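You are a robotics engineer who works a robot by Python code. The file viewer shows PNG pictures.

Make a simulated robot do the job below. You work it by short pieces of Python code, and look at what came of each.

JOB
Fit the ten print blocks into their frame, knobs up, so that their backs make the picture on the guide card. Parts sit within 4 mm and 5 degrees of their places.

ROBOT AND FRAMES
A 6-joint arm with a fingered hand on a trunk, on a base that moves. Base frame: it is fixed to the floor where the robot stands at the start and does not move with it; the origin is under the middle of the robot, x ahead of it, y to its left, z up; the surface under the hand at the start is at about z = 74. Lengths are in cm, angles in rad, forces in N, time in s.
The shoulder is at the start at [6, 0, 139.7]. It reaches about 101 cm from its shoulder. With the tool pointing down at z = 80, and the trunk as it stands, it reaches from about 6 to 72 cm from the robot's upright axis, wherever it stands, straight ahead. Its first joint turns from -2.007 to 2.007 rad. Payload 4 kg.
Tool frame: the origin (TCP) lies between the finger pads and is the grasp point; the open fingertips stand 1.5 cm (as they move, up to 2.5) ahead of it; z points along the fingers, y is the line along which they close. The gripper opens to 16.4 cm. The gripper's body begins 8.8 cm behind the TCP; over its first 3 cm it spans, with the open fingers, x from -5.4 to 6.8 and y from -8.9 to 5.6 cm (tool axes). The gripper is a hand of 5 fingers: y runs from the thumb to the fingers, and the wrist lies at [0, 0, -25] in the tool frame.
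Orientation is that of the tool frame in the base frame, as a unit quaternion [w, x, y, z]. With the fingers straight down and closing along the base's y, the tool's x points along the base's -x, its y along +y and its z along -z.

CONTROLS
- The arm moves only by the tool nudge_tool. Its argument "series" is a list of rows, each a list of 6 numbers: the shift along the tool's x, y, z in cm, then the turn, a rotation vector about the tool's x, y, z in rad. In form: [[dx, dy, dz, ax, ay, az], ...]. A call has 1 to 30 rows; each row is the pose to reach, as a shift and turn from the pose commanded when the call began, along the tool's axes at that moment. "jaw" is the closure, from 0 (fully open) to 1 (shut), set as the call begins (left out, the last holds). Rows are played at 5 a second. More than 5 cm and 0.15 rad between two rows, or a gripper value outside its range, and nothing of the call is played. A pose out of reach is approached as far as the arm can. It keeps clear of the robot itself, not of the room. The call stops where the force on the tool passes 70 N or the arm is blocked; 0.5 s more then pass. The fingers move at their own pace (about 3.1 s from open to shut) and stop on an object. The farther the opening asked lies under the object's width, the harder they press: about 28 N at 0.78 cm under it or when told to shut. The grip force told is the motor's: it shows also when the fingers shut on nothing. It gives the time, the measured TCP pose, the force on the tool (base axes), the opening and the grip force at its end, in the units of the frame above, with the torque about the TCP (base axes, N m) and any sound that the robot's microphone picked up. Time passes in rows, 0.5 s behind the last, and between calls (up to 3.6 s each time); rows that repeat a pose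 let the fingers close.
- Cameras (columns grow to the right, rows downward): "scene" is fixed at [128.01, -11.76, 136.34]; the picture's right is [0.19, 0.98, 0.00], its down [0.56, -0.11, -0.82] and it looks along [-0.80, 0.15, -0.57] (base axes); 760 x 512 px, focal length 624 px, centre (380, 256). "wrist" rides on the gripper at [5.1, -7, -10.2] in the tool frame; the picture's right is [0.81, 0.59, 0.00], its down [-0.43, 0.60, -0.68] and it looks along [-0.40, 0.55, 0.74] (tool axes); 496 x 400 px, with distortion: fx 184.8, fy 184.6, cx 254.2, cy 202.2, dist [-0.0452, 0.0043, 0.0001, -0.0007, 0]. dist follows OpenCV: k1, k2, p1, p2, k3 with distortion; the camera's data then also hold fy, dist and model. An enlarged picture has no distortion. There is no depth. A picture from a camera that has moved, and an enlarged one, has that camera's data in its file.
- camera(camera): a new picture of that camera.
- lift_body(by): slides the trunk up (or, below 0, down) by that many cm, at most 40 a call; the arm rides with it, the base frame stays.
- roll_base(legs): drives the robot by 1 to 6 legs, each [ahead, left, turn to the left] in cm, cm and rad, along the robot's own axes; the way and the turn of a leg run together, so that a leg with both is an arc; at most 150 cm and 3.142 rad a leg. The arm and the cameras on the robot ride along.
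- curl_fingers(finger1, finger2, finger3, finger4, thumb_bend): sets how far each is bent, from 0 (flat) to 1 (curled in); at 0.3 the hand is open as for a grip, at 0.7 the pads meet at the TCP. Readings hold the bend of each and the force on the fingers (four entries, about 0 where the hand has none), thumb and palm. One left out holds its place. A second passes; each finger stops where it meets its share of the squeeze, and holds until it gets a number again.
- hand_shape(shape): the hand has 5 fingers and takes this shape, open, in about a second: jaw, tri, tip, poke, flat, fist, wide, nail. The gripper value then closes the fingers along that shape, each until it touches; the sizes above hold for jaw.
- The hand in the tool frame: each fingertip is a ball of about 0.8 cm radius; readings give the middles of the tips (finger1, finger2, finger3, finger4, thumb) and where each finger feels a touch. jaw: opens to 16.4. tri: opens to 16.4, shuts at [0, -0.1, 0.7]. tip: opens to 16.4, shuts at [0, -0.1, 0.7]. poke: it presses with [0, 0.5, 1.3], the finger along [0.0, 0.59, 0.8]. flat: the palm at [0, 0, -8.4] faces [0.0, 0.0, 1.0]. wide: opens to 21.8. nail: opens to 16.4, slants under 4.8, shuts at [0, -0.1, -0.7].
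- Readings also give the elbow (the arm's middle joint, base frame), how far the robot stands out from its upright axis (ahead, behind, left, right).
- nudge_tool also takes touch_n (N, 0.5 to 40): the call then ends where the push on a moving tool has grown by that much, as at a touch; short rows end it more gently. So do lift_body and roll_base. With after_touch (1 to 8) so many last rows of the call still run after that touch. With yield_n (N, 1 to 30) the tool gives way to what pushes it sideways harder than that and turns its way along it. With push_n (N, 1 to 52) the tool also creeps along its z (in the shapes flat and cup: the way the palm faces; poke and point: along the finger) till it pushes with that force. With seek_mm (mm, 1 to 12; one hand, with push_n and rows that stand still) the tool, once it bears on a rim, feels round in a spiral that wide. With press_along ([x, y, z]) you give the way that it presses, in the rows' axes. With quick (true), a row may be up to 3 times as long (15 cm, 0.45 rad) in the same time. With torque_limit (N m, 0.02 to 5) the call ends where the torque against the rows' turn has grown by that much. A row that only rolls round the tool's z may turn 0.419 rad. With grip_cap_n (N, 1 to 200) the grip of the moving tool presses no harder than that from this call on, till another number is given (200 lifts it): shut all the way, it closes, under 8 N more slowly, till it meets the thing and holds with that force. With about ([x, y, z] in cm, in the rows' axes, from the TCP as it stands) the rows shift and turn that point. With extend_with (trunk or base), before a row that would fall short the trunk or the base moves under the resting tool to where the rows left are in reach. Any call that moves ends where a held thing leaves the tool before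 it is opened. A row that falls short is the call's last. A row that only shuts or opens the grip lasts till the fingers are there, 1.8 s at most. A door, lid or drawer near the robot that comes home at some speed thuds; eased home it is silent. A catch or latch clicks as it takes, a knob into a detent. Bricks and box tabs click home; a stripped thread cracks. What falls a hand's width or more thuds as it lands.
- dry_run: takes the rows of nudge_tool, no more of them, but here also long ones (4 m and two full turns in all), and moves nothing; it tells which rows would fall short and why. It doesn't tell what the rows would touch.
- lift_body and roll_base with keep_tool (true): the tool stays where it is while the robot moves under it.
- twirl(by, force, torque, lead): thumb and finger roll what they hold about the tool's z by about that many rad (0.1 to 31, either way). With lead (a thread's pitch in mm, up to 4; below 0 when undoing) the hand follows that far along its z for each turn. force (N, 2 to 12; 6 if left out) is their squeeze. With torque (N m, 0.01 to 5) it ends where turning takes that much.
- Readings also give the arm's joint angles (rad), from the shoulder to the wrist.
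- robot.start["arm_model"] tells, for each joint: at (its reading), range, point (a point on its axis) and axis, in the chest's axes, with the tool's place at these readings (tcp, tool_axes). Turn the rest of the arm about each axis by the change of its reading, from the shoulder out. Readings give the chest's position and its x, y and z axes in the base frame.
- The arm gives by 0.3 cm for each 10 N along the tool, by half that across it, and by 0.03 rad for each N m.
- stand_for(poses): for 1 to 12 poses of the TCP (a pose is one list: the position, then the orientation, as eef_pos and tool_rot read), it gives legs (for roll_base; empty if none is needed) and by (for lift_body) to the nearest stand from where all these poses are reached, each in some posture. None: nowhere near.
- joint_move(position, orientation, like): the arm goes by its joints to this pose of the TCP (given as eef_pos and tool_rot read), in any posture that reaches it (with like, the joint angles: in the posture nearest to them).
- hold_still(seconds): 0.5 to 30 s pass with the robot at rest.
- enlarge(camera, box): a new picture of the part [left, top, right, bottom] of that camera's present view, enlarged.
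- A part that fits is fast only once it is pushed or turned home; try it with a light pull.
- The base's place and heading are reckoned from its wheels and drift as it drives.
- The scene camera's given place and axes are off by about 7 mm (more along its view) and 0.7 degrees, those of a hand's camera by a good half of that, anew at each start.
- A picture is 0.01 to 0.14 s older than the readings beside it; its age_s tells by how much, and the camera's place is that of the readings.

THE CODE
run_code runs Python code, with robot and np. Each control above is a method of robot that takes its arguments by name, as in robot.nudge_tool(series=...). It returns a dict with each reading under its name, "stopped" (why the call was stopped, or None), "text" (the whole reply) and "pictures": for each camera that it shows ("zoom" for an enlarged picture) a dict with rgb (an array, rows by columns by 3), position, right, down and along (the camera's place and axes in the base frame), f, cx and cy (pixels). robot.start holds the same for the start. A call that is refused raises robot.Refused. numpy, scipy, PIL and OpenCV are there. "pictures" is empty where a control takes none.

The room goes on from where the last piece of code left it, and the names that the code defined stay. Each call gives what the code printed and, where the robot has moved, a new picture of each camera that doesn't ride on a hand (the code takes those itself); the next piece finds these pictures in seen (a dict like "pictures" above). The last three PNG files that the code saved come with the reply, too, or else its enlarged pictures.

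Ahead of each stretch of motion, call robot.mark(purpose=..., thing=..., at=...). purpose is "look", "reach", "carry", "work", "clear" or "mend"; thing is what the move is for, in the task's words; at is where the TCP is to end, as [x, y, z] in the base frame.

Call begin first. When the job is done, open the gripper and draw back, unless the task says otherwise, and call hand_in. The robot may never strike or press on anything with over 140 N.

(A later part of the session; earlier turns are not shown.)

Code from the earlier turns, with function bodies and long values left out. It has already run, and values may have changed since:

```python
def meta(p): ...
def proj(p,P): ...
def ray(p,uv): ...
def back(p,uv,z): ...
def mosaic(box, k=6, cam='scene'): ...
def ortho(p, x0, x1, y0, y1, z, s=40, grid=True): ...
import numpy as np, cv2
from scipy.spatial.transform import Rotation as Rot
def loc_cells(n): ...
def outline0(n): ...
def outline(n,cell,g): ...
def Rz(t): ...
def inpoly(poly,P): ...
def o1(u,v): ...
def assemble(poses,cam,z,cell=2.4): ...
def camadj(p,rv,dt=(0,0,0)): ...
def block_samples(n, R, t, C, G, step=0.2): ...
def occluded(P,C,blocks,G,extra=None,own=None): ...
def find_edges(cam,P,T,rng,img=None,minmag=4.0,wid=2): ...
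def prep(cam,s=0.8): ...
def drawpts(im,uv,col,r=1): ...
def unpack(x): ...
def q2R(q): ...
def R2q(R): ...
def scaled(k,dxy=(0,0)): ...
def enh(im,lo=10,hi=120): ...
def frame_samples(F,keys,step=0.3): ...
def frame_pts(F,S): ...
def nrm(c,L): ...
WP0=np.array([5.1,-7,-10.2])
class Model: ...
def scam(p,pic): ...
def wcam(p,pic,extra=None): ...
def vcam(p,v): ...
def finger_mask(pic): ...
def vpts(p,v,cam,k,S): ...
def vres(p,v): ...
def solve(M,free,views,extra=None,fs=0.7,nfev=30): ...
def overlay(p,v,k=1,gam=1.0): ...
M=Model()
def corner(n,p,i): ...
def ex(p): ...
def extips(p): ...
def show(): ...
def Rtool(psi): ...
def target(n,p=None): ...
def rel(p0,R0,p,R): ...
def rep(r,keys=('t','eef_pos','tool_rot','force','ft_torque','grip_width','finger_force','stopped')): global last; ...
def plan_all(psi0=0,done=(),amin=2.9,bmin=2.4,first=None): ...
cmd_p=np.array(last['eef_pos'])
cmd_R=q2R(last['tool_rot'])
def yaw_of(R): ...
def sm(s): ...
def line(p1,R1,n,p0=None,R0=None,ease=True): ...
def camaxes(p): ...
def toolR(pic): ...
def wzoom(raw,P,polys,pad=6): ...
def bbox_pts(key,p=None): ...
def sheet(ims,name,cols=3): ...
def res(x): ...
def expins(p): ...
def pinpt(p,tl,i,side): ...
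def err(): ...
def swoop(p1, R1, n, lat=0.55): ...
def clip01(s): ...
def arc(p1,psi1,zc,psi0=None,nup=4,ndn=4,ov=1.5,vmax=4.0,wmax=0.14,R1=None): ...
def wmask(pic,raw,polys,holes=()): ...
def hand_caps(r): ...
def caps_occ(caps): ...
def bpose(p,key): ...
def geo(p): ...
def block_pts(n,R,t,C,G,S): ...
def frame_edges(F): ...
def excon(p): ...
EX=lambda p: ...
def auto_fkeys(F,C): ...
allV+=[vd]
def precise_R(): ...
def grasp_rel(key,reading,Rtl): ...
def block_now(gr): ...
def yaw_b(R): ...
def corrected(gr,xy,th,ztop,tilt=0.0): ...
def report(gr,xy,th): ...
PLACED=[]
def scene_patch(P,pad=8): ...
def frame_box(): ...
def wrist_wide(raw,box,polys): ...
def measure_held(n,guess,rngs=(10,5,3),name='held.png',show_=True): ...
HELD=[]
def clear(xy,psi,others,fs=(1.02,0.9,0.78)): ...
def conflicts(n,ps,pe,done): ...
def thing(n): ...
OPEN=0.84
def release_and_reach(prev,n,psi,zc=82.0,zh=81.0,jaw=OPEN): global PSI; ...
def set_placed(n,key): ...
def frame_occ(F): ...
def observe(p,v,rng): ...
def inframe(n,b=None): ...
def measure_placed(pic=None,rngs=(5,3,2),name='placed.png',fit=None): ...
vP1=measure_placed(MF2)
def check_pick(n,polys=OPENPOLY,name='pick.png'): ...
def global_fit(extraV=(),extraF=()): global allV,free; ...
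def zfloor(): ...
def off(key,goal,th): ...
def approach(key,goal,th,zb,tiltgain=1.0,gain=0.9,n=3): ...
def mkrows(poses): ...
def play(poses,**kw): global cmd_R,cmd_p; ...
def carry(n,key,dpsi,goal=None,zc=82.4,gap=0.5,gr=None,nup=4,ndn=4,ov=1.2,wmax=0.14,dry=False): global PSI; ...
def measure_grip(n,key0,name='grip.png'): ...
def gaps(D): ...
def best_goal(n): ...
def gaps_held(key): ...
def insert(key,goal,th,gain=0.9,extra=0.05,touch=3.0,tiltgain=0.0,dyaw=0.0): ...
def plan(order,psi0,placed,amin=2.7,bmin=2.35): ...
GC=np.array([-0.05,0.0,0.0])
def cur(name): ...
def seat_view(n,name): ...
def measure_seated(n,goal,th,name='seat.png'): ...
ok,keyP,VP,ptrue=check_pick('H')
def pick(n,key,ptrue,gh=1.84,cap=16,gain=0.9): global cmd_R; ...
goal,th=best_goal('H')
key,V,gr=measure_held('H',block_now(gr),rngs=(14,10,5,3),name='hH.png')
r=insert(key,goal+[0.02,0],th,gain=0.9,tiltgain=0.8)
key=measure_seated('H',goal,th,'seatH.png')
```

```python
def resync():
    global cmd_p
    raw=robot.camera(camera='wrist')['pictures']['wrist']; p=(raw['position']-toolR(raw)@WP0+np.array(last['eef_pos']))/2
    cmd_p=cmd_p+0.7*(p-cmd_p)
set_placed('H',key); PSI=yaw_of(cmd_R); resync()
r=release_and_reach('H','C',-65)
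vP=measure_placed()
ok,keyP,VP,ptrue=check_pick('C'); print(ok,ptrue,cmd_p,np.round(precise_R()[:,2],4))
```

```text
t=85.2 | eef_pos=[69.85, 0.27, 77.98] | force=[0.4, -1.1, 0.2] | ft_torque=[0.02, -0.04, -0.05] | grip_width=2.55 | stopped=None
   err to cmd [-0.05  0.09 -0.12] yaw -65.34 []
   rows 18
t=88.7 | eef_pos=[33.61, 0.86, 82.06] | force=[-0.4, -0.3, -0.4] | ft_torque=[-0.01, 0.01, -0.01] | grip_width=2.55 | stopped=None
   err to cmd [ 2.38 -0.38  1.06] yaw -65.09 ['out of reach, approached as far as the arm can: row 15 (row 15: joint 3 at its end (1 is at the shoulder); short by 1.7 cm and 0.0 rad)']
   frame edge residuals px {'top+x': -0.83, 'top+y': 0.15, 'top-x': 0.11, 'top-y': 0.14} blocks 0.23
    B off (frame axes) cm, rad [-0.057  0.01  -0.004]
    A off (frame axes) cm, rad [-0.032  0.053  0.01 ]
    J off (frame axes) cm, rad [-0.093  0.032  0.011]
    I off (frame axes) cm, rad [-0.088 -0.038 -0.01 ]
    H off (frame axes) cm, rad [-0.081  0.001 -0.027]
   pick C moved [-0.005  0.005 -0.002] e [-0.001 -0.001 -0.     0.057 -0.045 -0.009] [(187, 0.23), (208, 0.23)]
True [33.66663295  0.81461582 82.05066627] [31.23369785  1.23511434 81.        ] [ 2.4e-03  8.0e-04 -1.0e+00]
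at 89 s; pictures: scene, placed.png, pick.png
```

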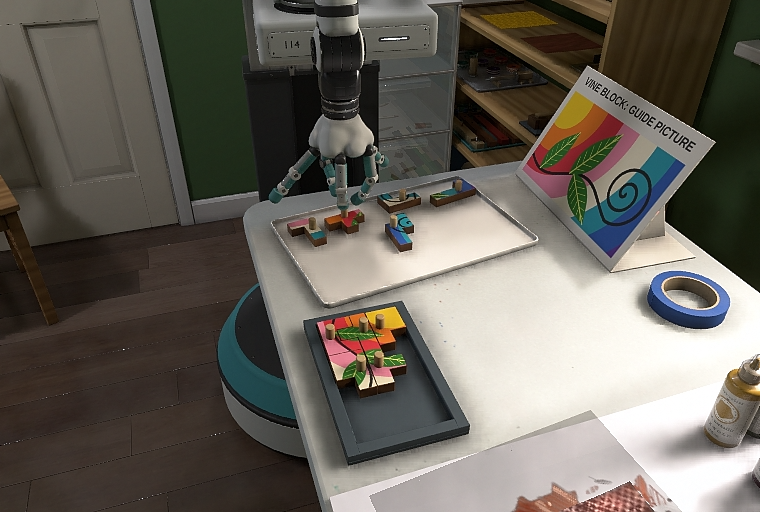

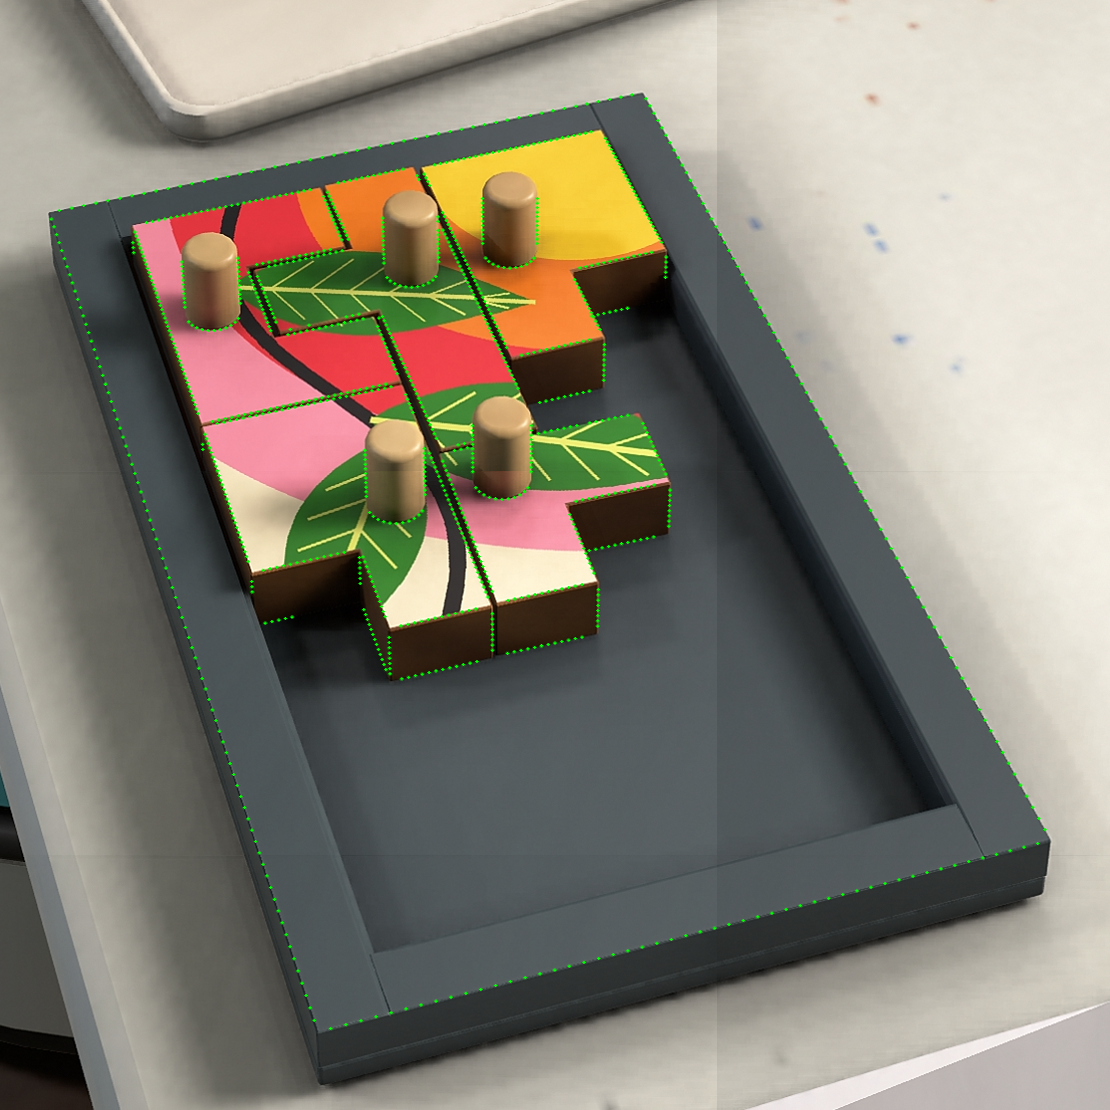

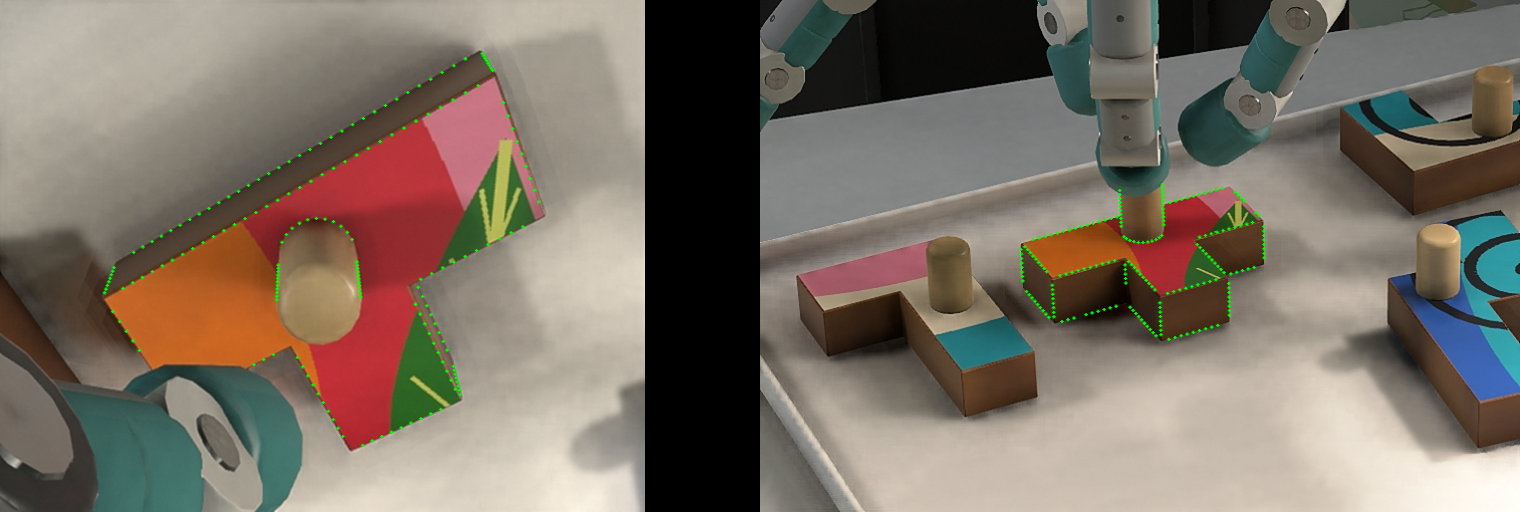

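```python
vP['obs']=[o for o in vP['obs'] if o[0]!='frame']
hk=[(k,V_) for k,V_ in HELD if k in ('Ih14','Hh19')]
allV=[v for v in allV if v is not vP1]
for k,V_ in hk:
    for v in V_: v['obs']=[(o[0],o[1][::2],o[2][::2],o[3][::2]) for o in v['obs']]
global_fit([vP]+sum([V_ for k,V_ in hk],[]),['b_'+m+'f' for m in PLACED]+['b_'+k for k,_ in hk]+['e_'+V_[0]['id'] for _,V_ in hk])
for m in PLACED: print(m,np.round(inframe(m),3))
robot.mark(purpose='reach',thing=thing('C'),at=[31.2,1.2,77.9])
r=robot.lift_body(by=7.5,keep_tool=True); rep(r); print(r['chest position'],r['joint angles'])
cmd_p=np.array(r['eef_pos']); cmd_R=precise_R(); resync()
ok,keyP,VP,ptrue=check_pick('C'); print(ok,ptrue,cmd_p,np.round(precise_R()[:,2],4))
```

```text
s_rv [ 0.001  -0.0023 -0.0058] +- [0.0006 0.0007 0.0018]
s_dt [ 0.1473  0.4078 -0.4936] +- [0.0975 0.1348 0.1339]
w_rv [ 0.0017 -0.0005  0.0012] +- [0.0017 0.0014 0.0019]
w_dt [-0.5415  0.0805  0.0601] +- [0.0358 0.0391 0.1026]
G [2.3996 0.0759 1.6065 0.6456 0.0571] +- [0.0019 0.0033 0.0085 0.0042 0.0046]
zt [76.0249] +- [0.1034]
F [6.99743e+01 5.83000e-02 1.12400e-01 7.59037e+01 2.48339e+01 1.52373e+01
 2.17103e+01 1.21148e+01 1.08020e+00 5.93100e-01 1.44700e-01] +- [0.0384 0.0369 0.0019 0.1041 0.0323 0.0258 0.0297 0.0222 0.017  0.0397
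 0.0172]
tipo [ 0.1699 -0.2021] +- [0.0698 0.0958]
dzf [-0.02120045] [0.02411535] took 19.7
B [-0.053  0.009 -0.004]
A [-0.024  0.051  0.01 ]
J [-0.086  0.03   0.012]
I [-0.083 -0.038 -0.01 ]
H [-0.075 -0.001 -0.028]
t=90.1 | eef_pos=[33.56, 0.85, 81.86] | tool_rot=[0.0, 0.538, 0.843, -0.001] | force=[0.6, 0.8, -0.1] | ft_torque=[0.01, 0.03, -0.01] | grip_width=2.55 | finger_force=0.1 | stopped=None
[0.06, 0.04, 120.56] [-0.028, 0.604, 0.0, 2.529, 0.01, 0.009, -0.419]
   pick C moved [ 0.002  0.006 -0.001] e [-0.002 -0.    -0.001 -0.006 -0.09   0.   ] [(187, 0.19), (207, 0.22)]
True [33.55396537  0.76022607 81.86031813] [33.53192427  0.91949055 81.8745307 ] [-8.e-04  1.e-03 -1.e+00]
at 90 s; pictures: scene, pick.png
```

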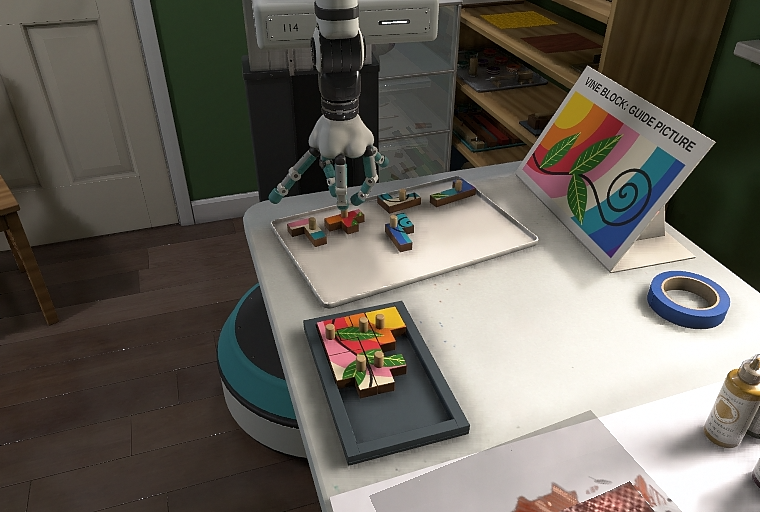

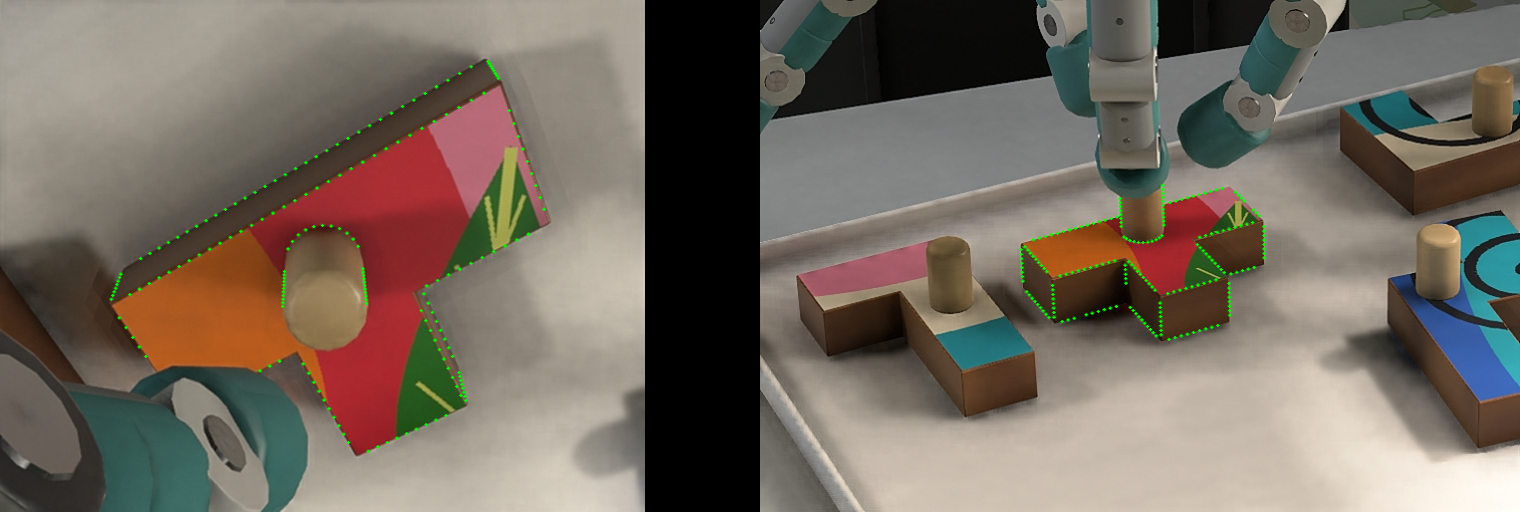

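```python
print(last['text'])
g=np.r_[M.p['b_C'][:2],77.86]
path=swoop(g,cmd_R,6,0.5)+[(g+[0,0,2.3],cmd_R),(g+[0,0,4.5],cmd_R)]
print(robot.dry_run(series=mkrows(path))['text'])
```

```text
t: 90.1
eef_pos: [33.56, 0.85, 81.86]
tool_rot: [0.0, 0.538, 0.843, -0.001]
force: [0.6, 0.8, -0.1]
ft_torque: [0.01, 0.03, -0.01]
grip_width: 2.55
finger_force: 0.1
shape: tri
bend: [0.0, 0.64, 0.63, 0.0, 0.64]
finger forces: [0.0, 0.1, 0.0, 0.0, 0.0, 0.0]
fingertips: [[11.27, -3.64, -1.05], [1.16, 1.67, 0.59], [-1.16, 1.62, 0.69], [-11.19, -3.76, -1.14], [-0.01, -2.11, 0.7]]
joint angles: [-0.028, 0.604, 0.0, 2.529, 0.01, 0.009, -0.419]
elbow: [29.26, 0.65, 147.21]
out of reach, approached as far as the arm can: row 1
trunk travel left (down, up): [-73.6, 25.4]
robot x, y, heading: [-0.03, 0.48, 0.0]
stands out: [40.0, 30.8, 30.8, 30.8]
chest position: [0.06, 0.04, 120.56]
chest axes: [[1.0, 0.0, -0.0012], [0.0, 1.0, -0.0009], [0.0012, 0.0009, 1.0]]
would fall short: row 8 (row 8: joint 3 at its end (1 is at the shoulder); short by 2.2 cm and 0.0 rad; the last pose is in reach with the trunk moved by 5.0 cm; with extend_with the robot looks for a place from which the rows are in reach)
fingertips at the last pose, as now bent (base frame): [[23.1, 9.9, 83.6], [32.2, 3.0, 81.9], [33.2, 0.8, 81.8], [32.6, -10.5, 83.6], [29.3, 0.3, 81.8]]
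at 90 s; pictures: scene
```

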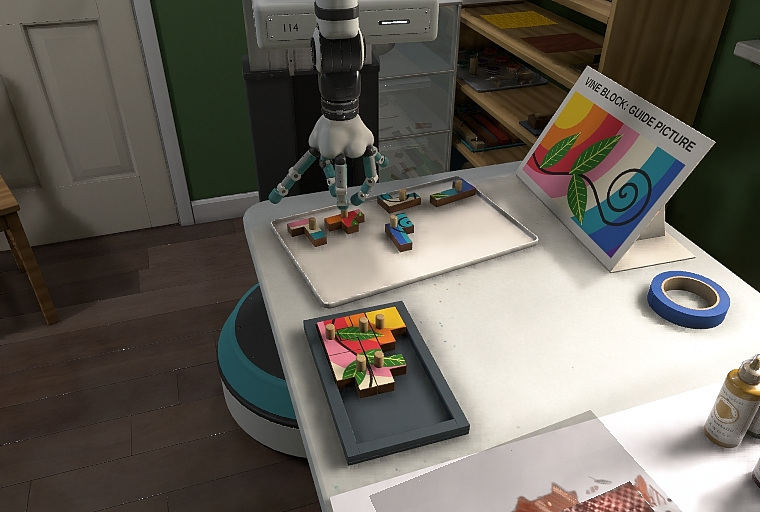

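```python
gr=pick('C',keyP,ptrue)
goal,th=best_goal('C')
robot.mark(purpose='carry',thing=thing('C'),at=[float(goal[0]),float(goal[1]),78.1])
r=robot.lift_body(by=4.7); rep(r); print(r['chest position'],r['joint angles'])
cmd_p=cmd_p+[0,0,4.7]; resync(); PSI=yaw_of(cmd_R)
r=carry('C',keyP,-101,goal=goal,gr=gr,gap=0.65,nup=0,zc=cmd_p[2])
key,V,gr=measure_held('C',block_now(gr),rngs=(14,10,5,3),name='hC.png'); HELD.append((key,V)); print(gr[1]); off(key,goal,th); gaps_held(key)
```

```text
t=92.6 | eef_pos=[31.27, 1.34, 77.97] | force=[-1.1, 0.7, -0.5] | ft_torque=[-0.01, -0.01, 0.02] | grip_width=2.55 | stopped=None
   err to cmd [ 0.07 -0.08  0.09] yaw -65.09 []
t=94.1 | eef_pos=[31.29, 1.33, 78.01] | force=[0.8, -0.6, 0.3] | ft_torque=[-0.02, -0.02, 0.01] | grip_width=0.57 | stopped=None
   err to cmd [ 0.09 -0.09  0.13] yaw -65.09 []
    [0.11, 0.68, 0.67, 0.12, 0.68] [0.1, 6.3, 8.1, 0.0, 11.8, 0.1] aim [31.22  1.28 77.86]
   grip [ 0.034  0.076 -0.005  0.062  0.005  0.008] e [-0.004 -0.021 -0.008] [(71, 0.19), (191, 0.31)]
   in hand [-0.09  0.06  1.99]
   goal offset [-0.02   0.051 -0.002] least gap 0.043 least of rest 0.043
t=95.2 | eef_pos=[31.33, 1.23, 82.73] | tool_rot=[-0.001, 0.538, 0.843, -0.001] | force=[-0.6, 0.0, -0.1] | ft_torque=[-0.01, 0.03, 0.0] | grip_width=0.56 | finger_force=11.3 | stopped=None
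[0.15, 0.15, 124.98] [-0.049, 0.744, 0.0, 2.532, 0.0, -0.134, -0.387]
   rows 19 psi -165.5
    every row is in reach
t=99.3 | eef_pos=[66.99, 4.79, 80.74] | force=[0.0, -0.2, 0.2] | ft_torque=[-0.01, -0.03, 0.03] | grip_width=0.64 | stopped=None
   err to cmd [-0.11  0.1   0.09] yaw -165.41 []
    [0.25, 0.69, 0.68, 0.27, 0.68] [0.1, 6.0, 8.5, 0.0, 11.2, 0.0] [9.08, -2.97, 0.45] [-8.9, -2.97, 0.49]
   held Ch24 [ 6.6901e+01  4.8040e+00  9.5000e-02  7.8761e+01  3.0000e-03 -4.0000e-02] sd [0.024 0.013 0.006 0.032 0.008 0.012] e [-0.     0.    -0.    -0.034 -0.038  0.008] [(72, 0.45), (290, 0.13), (165, 0.36)]
[-0.08286086 -0.0448855   1.9791002 ]
   off (frame axes) [-0.055  0.208] yaw -0.0154 bottom over floor [2.22 2.5 ] tilt [-0.04  -0.003]
   gaps under the block {'A': -0.006, 'wall': -0.219, 'H': 0.178, 'J': 0.241}
at 99 s; pictures: scene, grip.png
```

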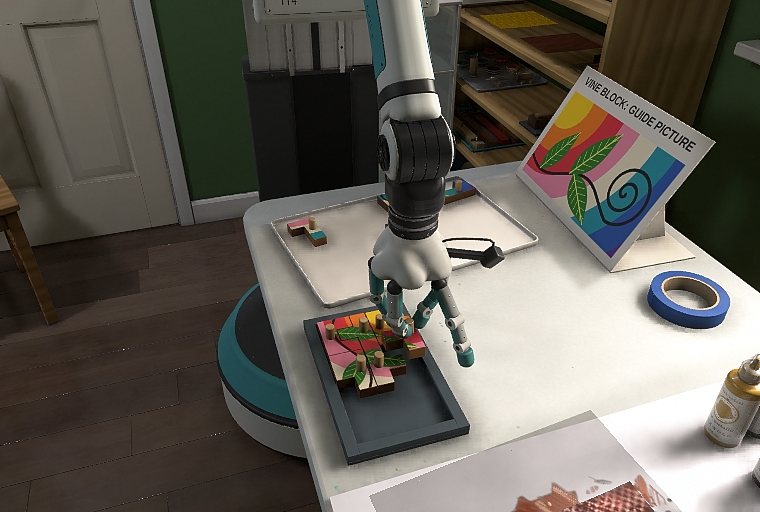

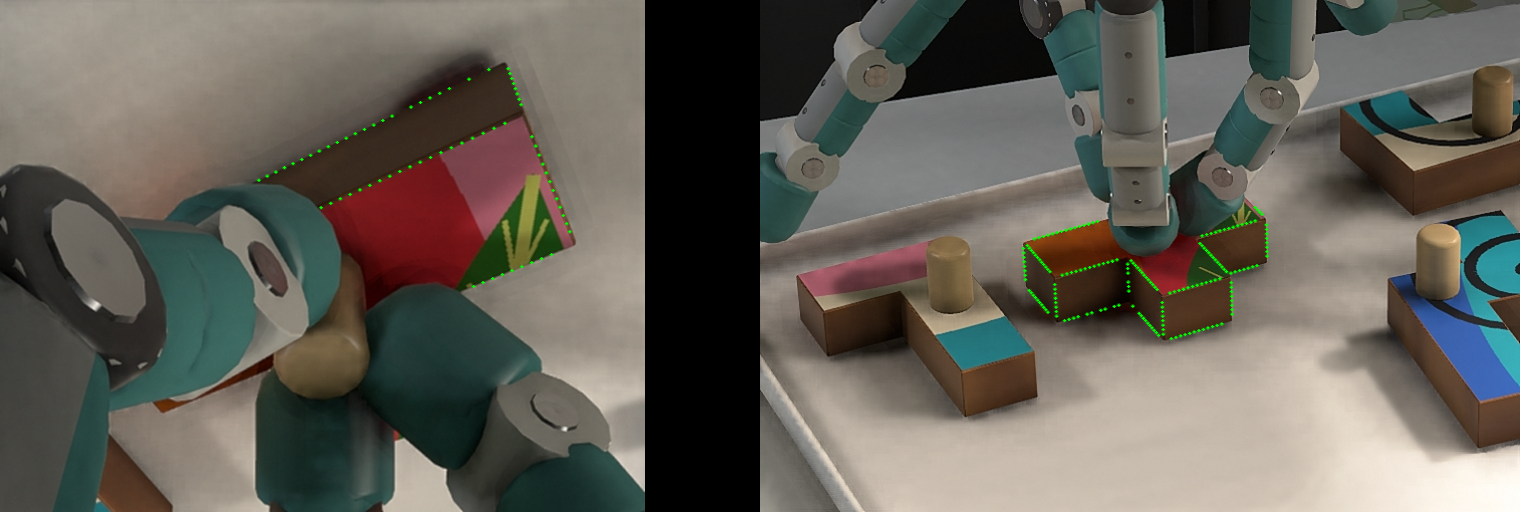

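View /workdir/runs/start0/hC.png

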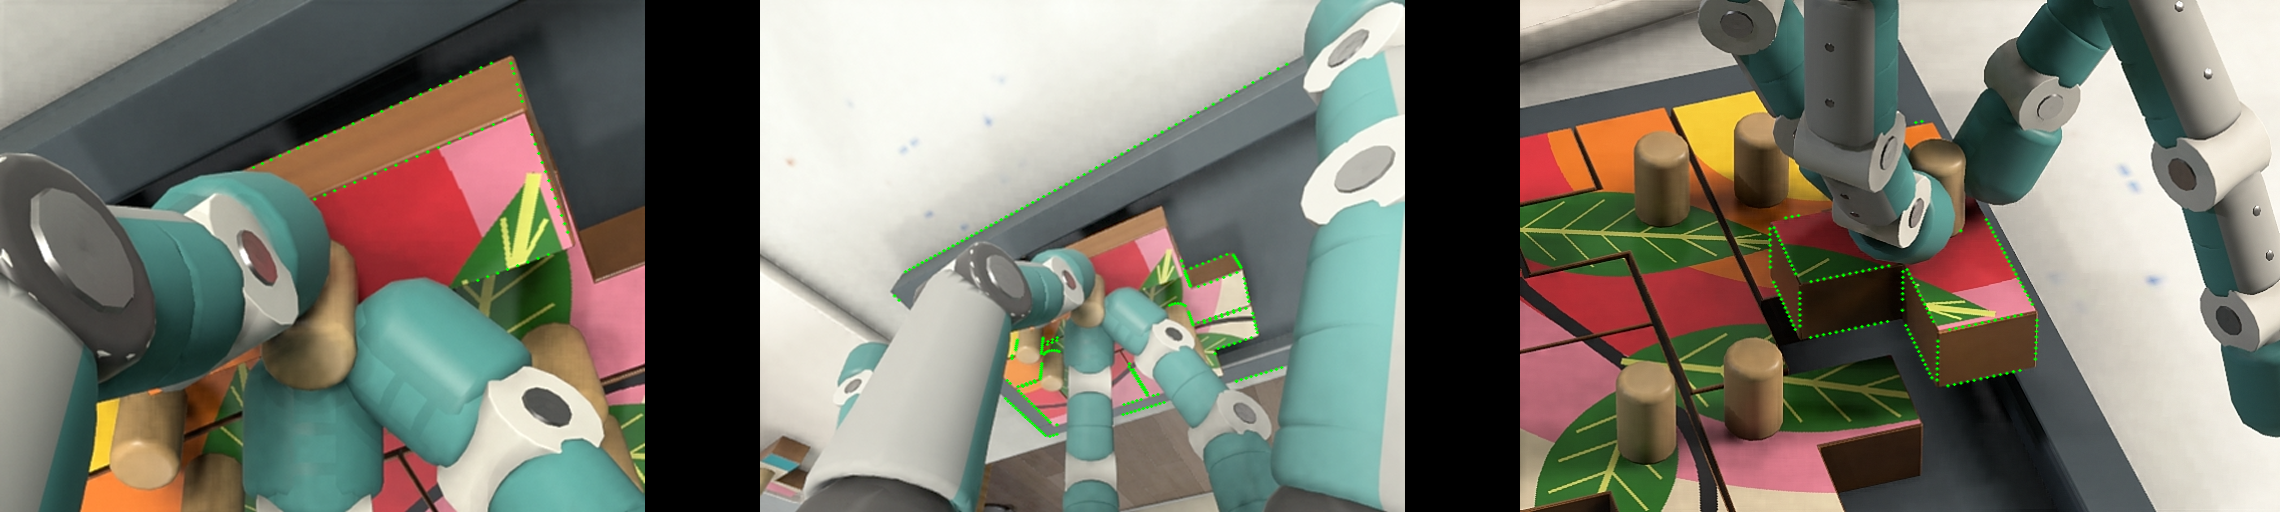

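```python
def refit(key,V,name,starts=((0,0,0,0,0,0),(0,0,0,0,0,-0.02),(0,0,0,0,0,0.02),(0,0,0,0,0.02,0),(0,0,0,0,-0.02,0),(0,0,0.015,0,0,0),(0,0,-0.015,0,0,0),(0.06,0,0,0.06,0,0),(-0.06,0,0,-0.06,0,0))):
    b0=M.p['b_'+key].copy(); ek='e_'+V[0]['id']; e0=M.p[ek].copy(); best=None
    M.prior['b_'+key]=(np.r_[b0[:4],0,0],np.r_[1,1,1,0.3,0.05,0.05]); scs=[]
    for s in starts:
        M.p['b_'+key]=b0+s; M.p[ek]=e0.copy()
        for rng in (5,3,2):
            for v in (V[0],V[2]): observe(M.p,v,rng)
            solve(M,['b_'+key,ek],V,fs=max(rng/5,0.5))
        sc=sum(np.exp(-(vres(M.p,v)/0.4)**2).sum() for v in (V[0],V[2])); scs.append(round(sc))
        if best is None or sc>best[0]: best=(sc,M.p['b_'+key].copy(),M.p[ek].copy())
    M.p['b_'+key]=best[1]; M.p[ek]=best[2]
    for v in (V[0],V[2]): observe(M.p,v,2)
    print('   refit',np.round(best[1],3),scs,[(len(x:=vres(M.p,v)),round(float(np.median(abs(x))),2) if len(x) else 0) for v in V])
    sheet([overlay(M.p,V[0],1.6),overlay(M.p,V[2],1.3)],name)
    return grasp_rel(key,last,V[0]['pic']['Rt'])
gr=refit(key,V,'hC2.png'); off(key,goal,th); gaps_held(key)
```

```text
refit [ 6.6895e+01  4.8120e+00  9.2000e-02  7.8730e+01 -1.0000e-03 -5.6000e-02] [134, 134, 134, 134, 134, 134, 134, 134, 134] [(68, 0.25), (290, 0.14), (165, 0.27)]
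   off (frame axes) [-0.04  0.21] yaw -0.0184 bottom over floor [2.12 2.53] tilt [-0.056  0.001]
   gaps under the block {'A': 0.004, 'wall': -0.229, 'H': 0.168, 'J': 0.236}
at 99 s; pictures: hC2.png
```

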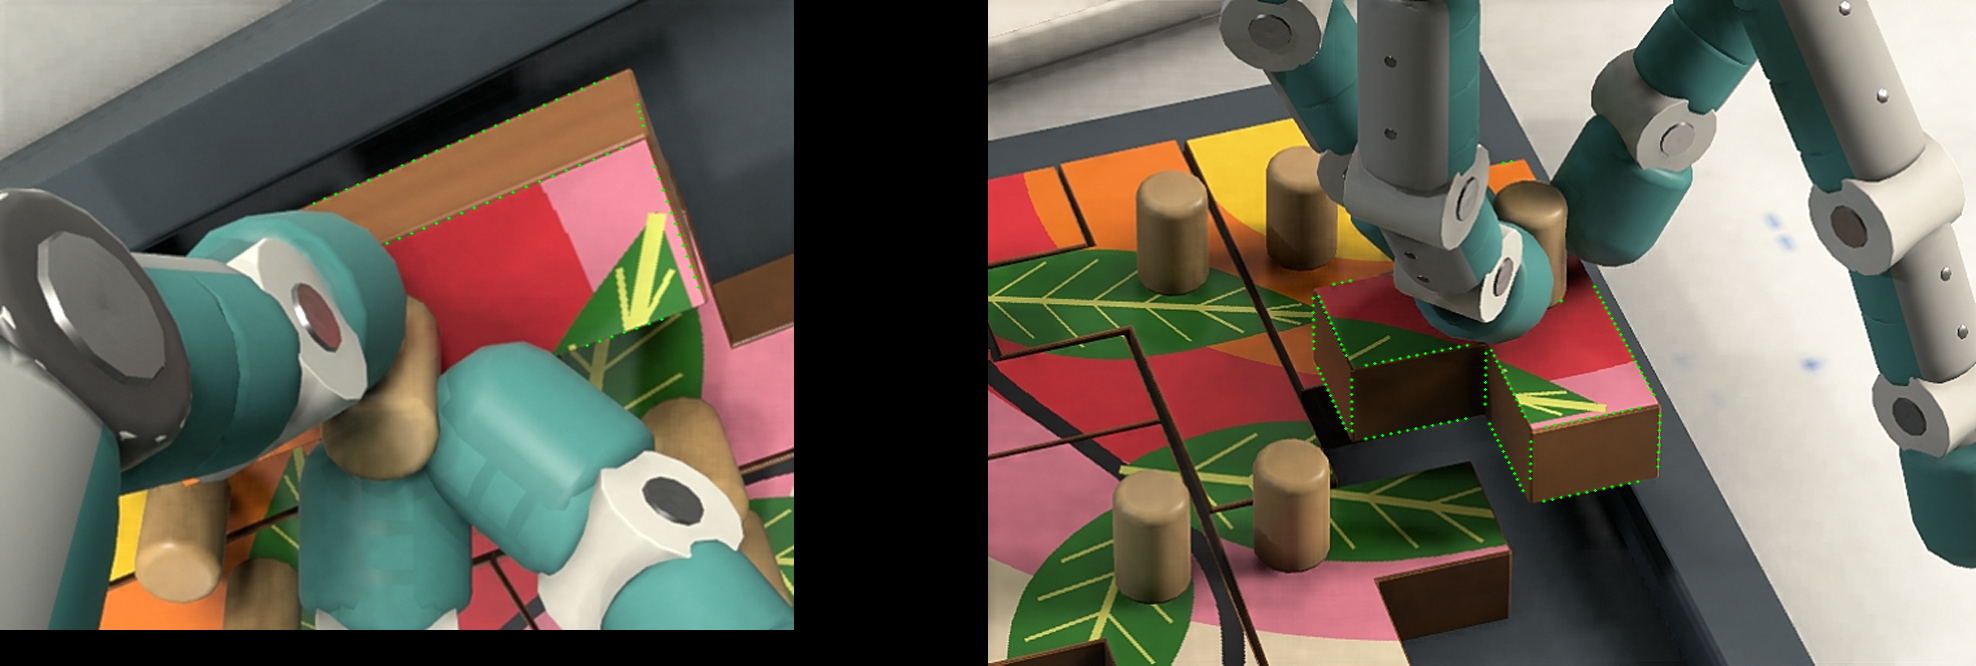

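```python
def approach(key,goal,th,zb,gz=1.8,tiltgain=1.0,gain=0.9,n=3):
    Rb,tb=bpose(M.p,key); mid=tb-Rb[:,2]*1.2
    dth=(th-yaw_b(Rb)+np.pi)%(2*np.pi)-np.pi; D=Rot.from_rotvec(tiltgain*np.cross(Rz(dth)@Rb[:,2],[0,0,1])).as_matrix()@Rz(dth)
    pm=tb+Rb[:,2]*gz
    d=np.r_[gain*(goal-mid[:2]),zfloor()+zb+0.4-mid[2]]+D@(pm-mid)-(pm-mid)
    print('   correction',np.round(d,3),round(dth,4))
    return play(line(cmd_p+d,D@cmd_R,n),touch_n=4)
def remeasure(n,gr,name,guess=None):
    key,V,gr=measure_held(n,block_now(gr) if guess is None else guess,rngs=(12,8,5,3),show_=False)
    gr=refit(key,V,name,starts=((0,0,0,0,0,0),(0,0,0,0,0,-0.02),(0,0,0,0,0.02,0),(0,0,0,0,-0.02,0.02),(0,0,0.015,0,0,0),(0,0,-0.015,0,0,0)))
    HELD.append((key,V)); off(key,goal,th); gaps_held(key); return key,V,gr
r=approach(key,goal,th,1.6+0.25,gz=gr[1][2])
key,V,gr=remeasure('C',gr,'hC3.png')
```

```text
correction [ 0.237 -0.186 -0.474] 0.0184
t=100.3 | eef_pos=[67.22, 4.59, 80.26] | force=[-0.5, 0.0, -0.9] | ft_torque=[-0.05, -0.02, -0.03] | grip_width=0.64 | stopped=None
   err to cmd [-0.11  0.08  0.09] yaw -164.26 []
   held Ch25 [ 6.7084e+01  4.5830e+00  1.0900e-01  7.8185e+01  2.0000e-03 -2.0000e-03] sd [0.023 0.012 0.006 0.029 0.008 0.009] e [ 0.001 -0.001  0.     0.048  0.083  0.008] [(73, 0.23), (288, 0.21), (159, 0.22)]
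   refit [ 6.7082e+01  4.5850e+00  1.0900e-01  7.8183e+01  2.0000e-03 -2.0000e-03] [150, 150, 150, 150, 150, 150] [(73, 0.23), (288, 0.22), (159, 0.2)]
   off (frame axes) [ 0.055 -0.026] yaw -0.0021 bottom over floor [1.77 1.79] tilt [-0.002 -0.002]
   gaps under the block {'A': 0.042, 'wall': 0.061, 'H': 0.036, 'J': 0.022}
at 100 s; pictures: scene, hC3.png
```

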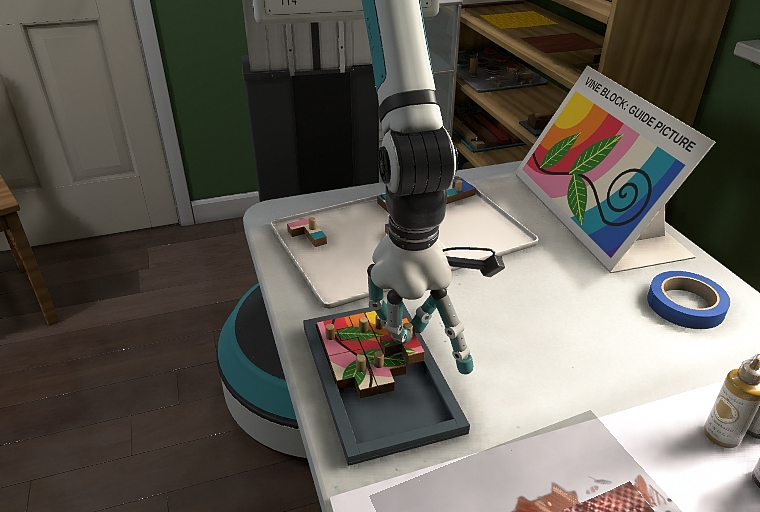

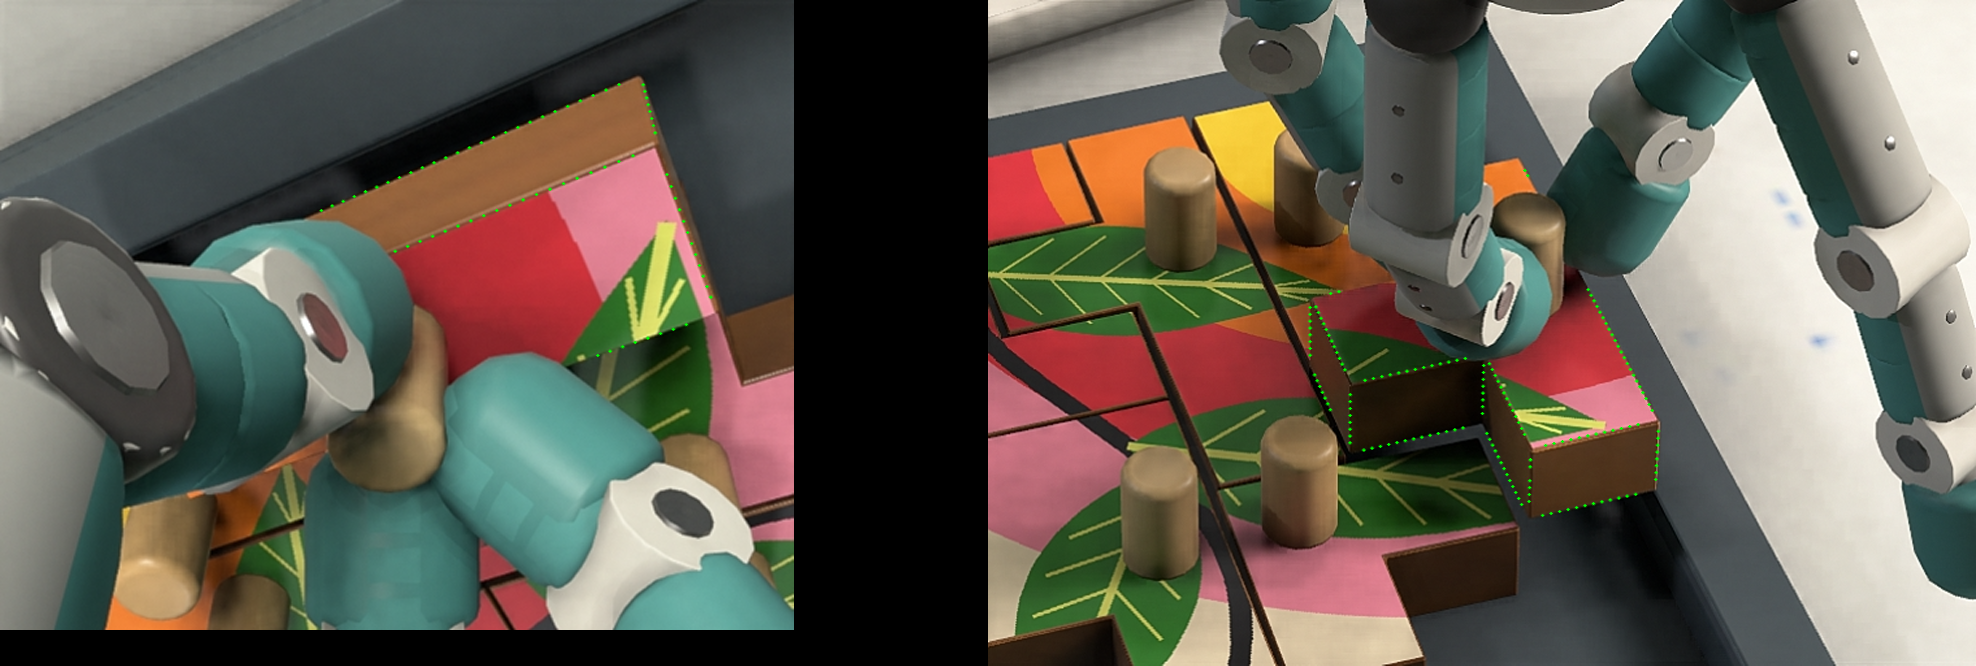

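```python
r=insert(key,goal+[0.02,0.012],th,gain=0.9); print(r['finger forces'],r['bend'])
key=measure_seated('C',goal,th,'seatC.png')
```

```text
correction [-0.034  0.028  0.   ] 0.0021 down 1.83
t=102.0 | eef_pos=[67.25, 4.57, 78.47] | force=[0.1, -0.1, 0.6] | ft_torque=[-0.01, 0.0, -0.02] | grip_width=0.64 | stopped=None
   err to cmd [-0.05  0.04  0.13] yaw -164.27 []
[0.0, 6.2, 8.1, 0.0, 11.7, 0.1] [0.25, 0.69, 0.68, 0.27, 0.68]
   seated [(35, 0.06), (290, 0.17), (96, 0.33)]
   off (frame axes) [0.057 0.028] yaw 0.0116 bottom over floor [-0.06 -0.01] tilt [ 0.001 -0.01 ]
   gaps under the block {'A': 0.083, 'wall': -0.019, 'H': -0.014, 'J': 0.096}
at 102 s; pictures: scene, seatC.png
```

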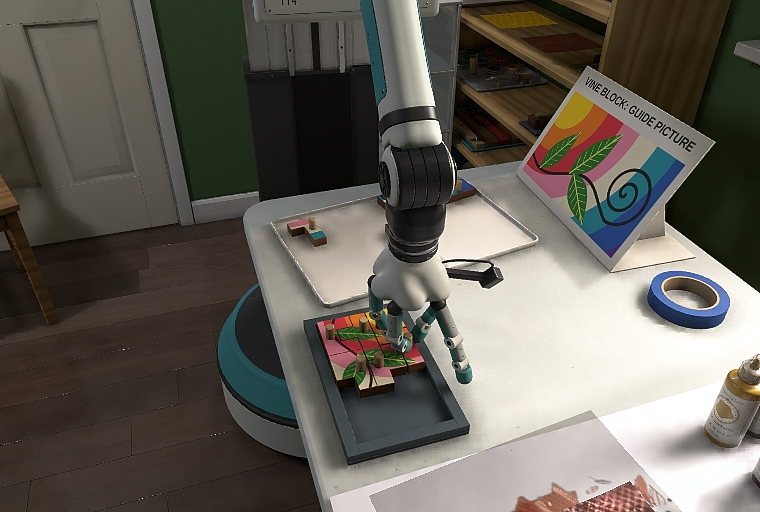

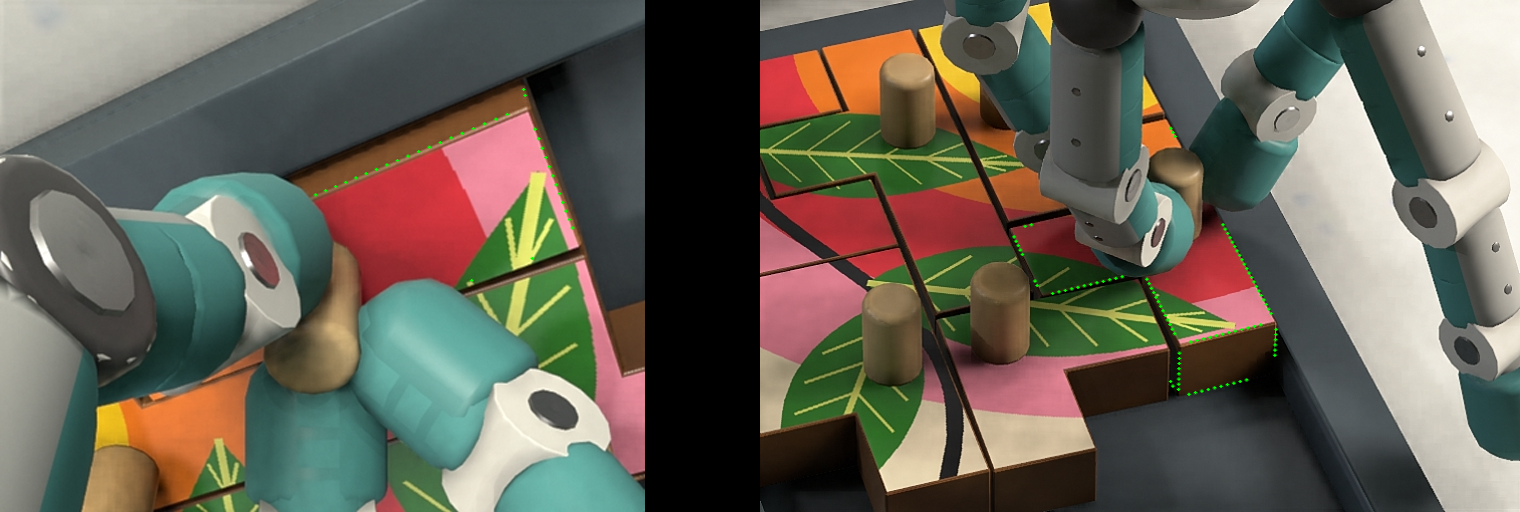

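```python
set_placed('C',key); PSI=yaw_of(cmd_R)
for o in ('DFGE','DFEG','FDGE','FDEG'): print(o,plan(o,PSI,PLACED))
for ps in range(-200,-140,5): print(ps,[c for c in conflicts('D',ps,ps-9.8,PLACED) if c[1] in PLACED or c[0]=='tray'])
```

```text
DFGE (np.float64(1646.6229270988777), [('D', -160, -170, 2.8, 4.8), ('F', -145, 23, 3.0, 2.9), ('G', 35, -68, 3.1, 4.9), ('E', -65, 22, 3.2, 3.4)])
DFEG (np.float64(1842.4736275237556), [('D', -160, -170, 2.8, 4.8), ('F', -145, 23, 3.0, 2.9), ('E', -25, 62, 8.9, 2.7), ('G', 35, -68, 3.1, 3.3)])
FDGE (np.float64(1772.1806309597916), [('F', -145, 23, 3.0, 3.4), ('D', -20, -30, 3.2, 3.3), ('G', -40, -143, 3.8, 3.3), ('E', -155, -68, 2.8, 2.8)])
FDEG (np.float64(1771.187604703383), [('F', -145, 23, 3.0, 3.4), ('D', -20, -30, 3.2, 3.3), ('E', -40, 47, 7.1, 2.8), ('G', 35, -68, 3.1, 3.3)])
-200 []
-195 []
-190 []
-185 []
-180 []
-175 []
-170 []
-165 []
-160 [('frame', 'C', 2.8, 6.3)]
-155 [('frame', 'C', 2.3, 6.5)]
-150 [('frame', 'C', 1.9, 6.7)]
-145 [('frame', 'A', 2.3, 11.4), ('frame', 'C', 1.8, 6.8)]
at 102 s; pictures: none, as the robot has not moved
```

```python
def release_and_reach(prev,n,psi,zc=82.0,zh=81.0,jaw=OPEN,nup=4,ndn=3):
    global PSI
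    xy=M.p['b_'+n][:2]
    path=arc(np.r_[xy,zh],psi,zc,nup=nup,ndn=ndn,ov=1.0); print('   rows',len(path)); assert len(path)<=30
    d=robot.dry_run(series=mkrows(path))['text']; print('   ',d.split('\n')[0]); assert 'every row is in reach' in d
    robot.mark(purpose='clear',thing=thing(prev),at=[float(cmd_p[0]),float(cmd_p[1]),float(cmd_p[2])])
    r=play([(cmd_p,cmd_R)]*2,jaw=jaw)
    assert r['grip_width']>1.8 and not r['stopped']
    robot.mark(purpose='reach',thing=thing(n),at=[float(xy[0]),float(xy[1]),77.9])
    r=play(path); PSI=psi; return r
r=release_and_reach('C','D',-166,zc=82.3)
vP=measure_placed()
ok,keyP,VP,ptrue=check_pick('D'); print(ok,ptrue,cmd_p,np.round(precise_R()[:,2],4))
```

```text
rows 17
    every row is in reach
t=103.6 | eef_pos=[67.24, 4.56, 78.49] | force=[-0.4, 0.0, 0.1] | ft_torque=[-0.01, 0.01, -0.01] | grip_width=2.58 | stopped=None
   err to cmd [-0.06  0.03  0.15] yaw -164.27 []
t=107.5 | eef_pos=[34.08, -4.89, 81.19] | force=[-0.1, -0.1, 0.5] | ft_torque=[0.02, -0.01, 0.04] | grip_width=2.57 | stopped=None
   err to cmd [-0.03  0.    0.19] yaw -165.64 []
   frame edge residuals px {'top+x': -0.77, 'top+y': 0.14, 'top-x': 0.13, 'top-y': 0.14} blocks 0.22
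    B off (frame axes) cm, rad [-0.049  0.009 -0.004]
    A off (frame axes) cm, rad [-0.025  0.046  0.009]
    J off (frame axes) cm, rad [-0.082  0.019  0.007]
    I off (frame axes) cm, rad [-0.08 -0.04 -0.01]
    H off (frame axes) cm, rad [ 0.001 -0.005 -0.034]
    C off (frame axes) cm, rad [0.085 0.034 0.014]
   pick D moved [-0.018 -0.003 -0.   ] e [ 0.001 -0.002  0.001  0.097  0.024 -0.03 ] [(152, 0.23), (211, 0.23)]
True [34.17678147 -4.86623015 81.16049855] [34.10953654 -4.89123027 81.        ] [-3.4e-03 -7.0e-04 -1.0e+00]
at 107 s; pictures: scene, placed.png, pick.png
```

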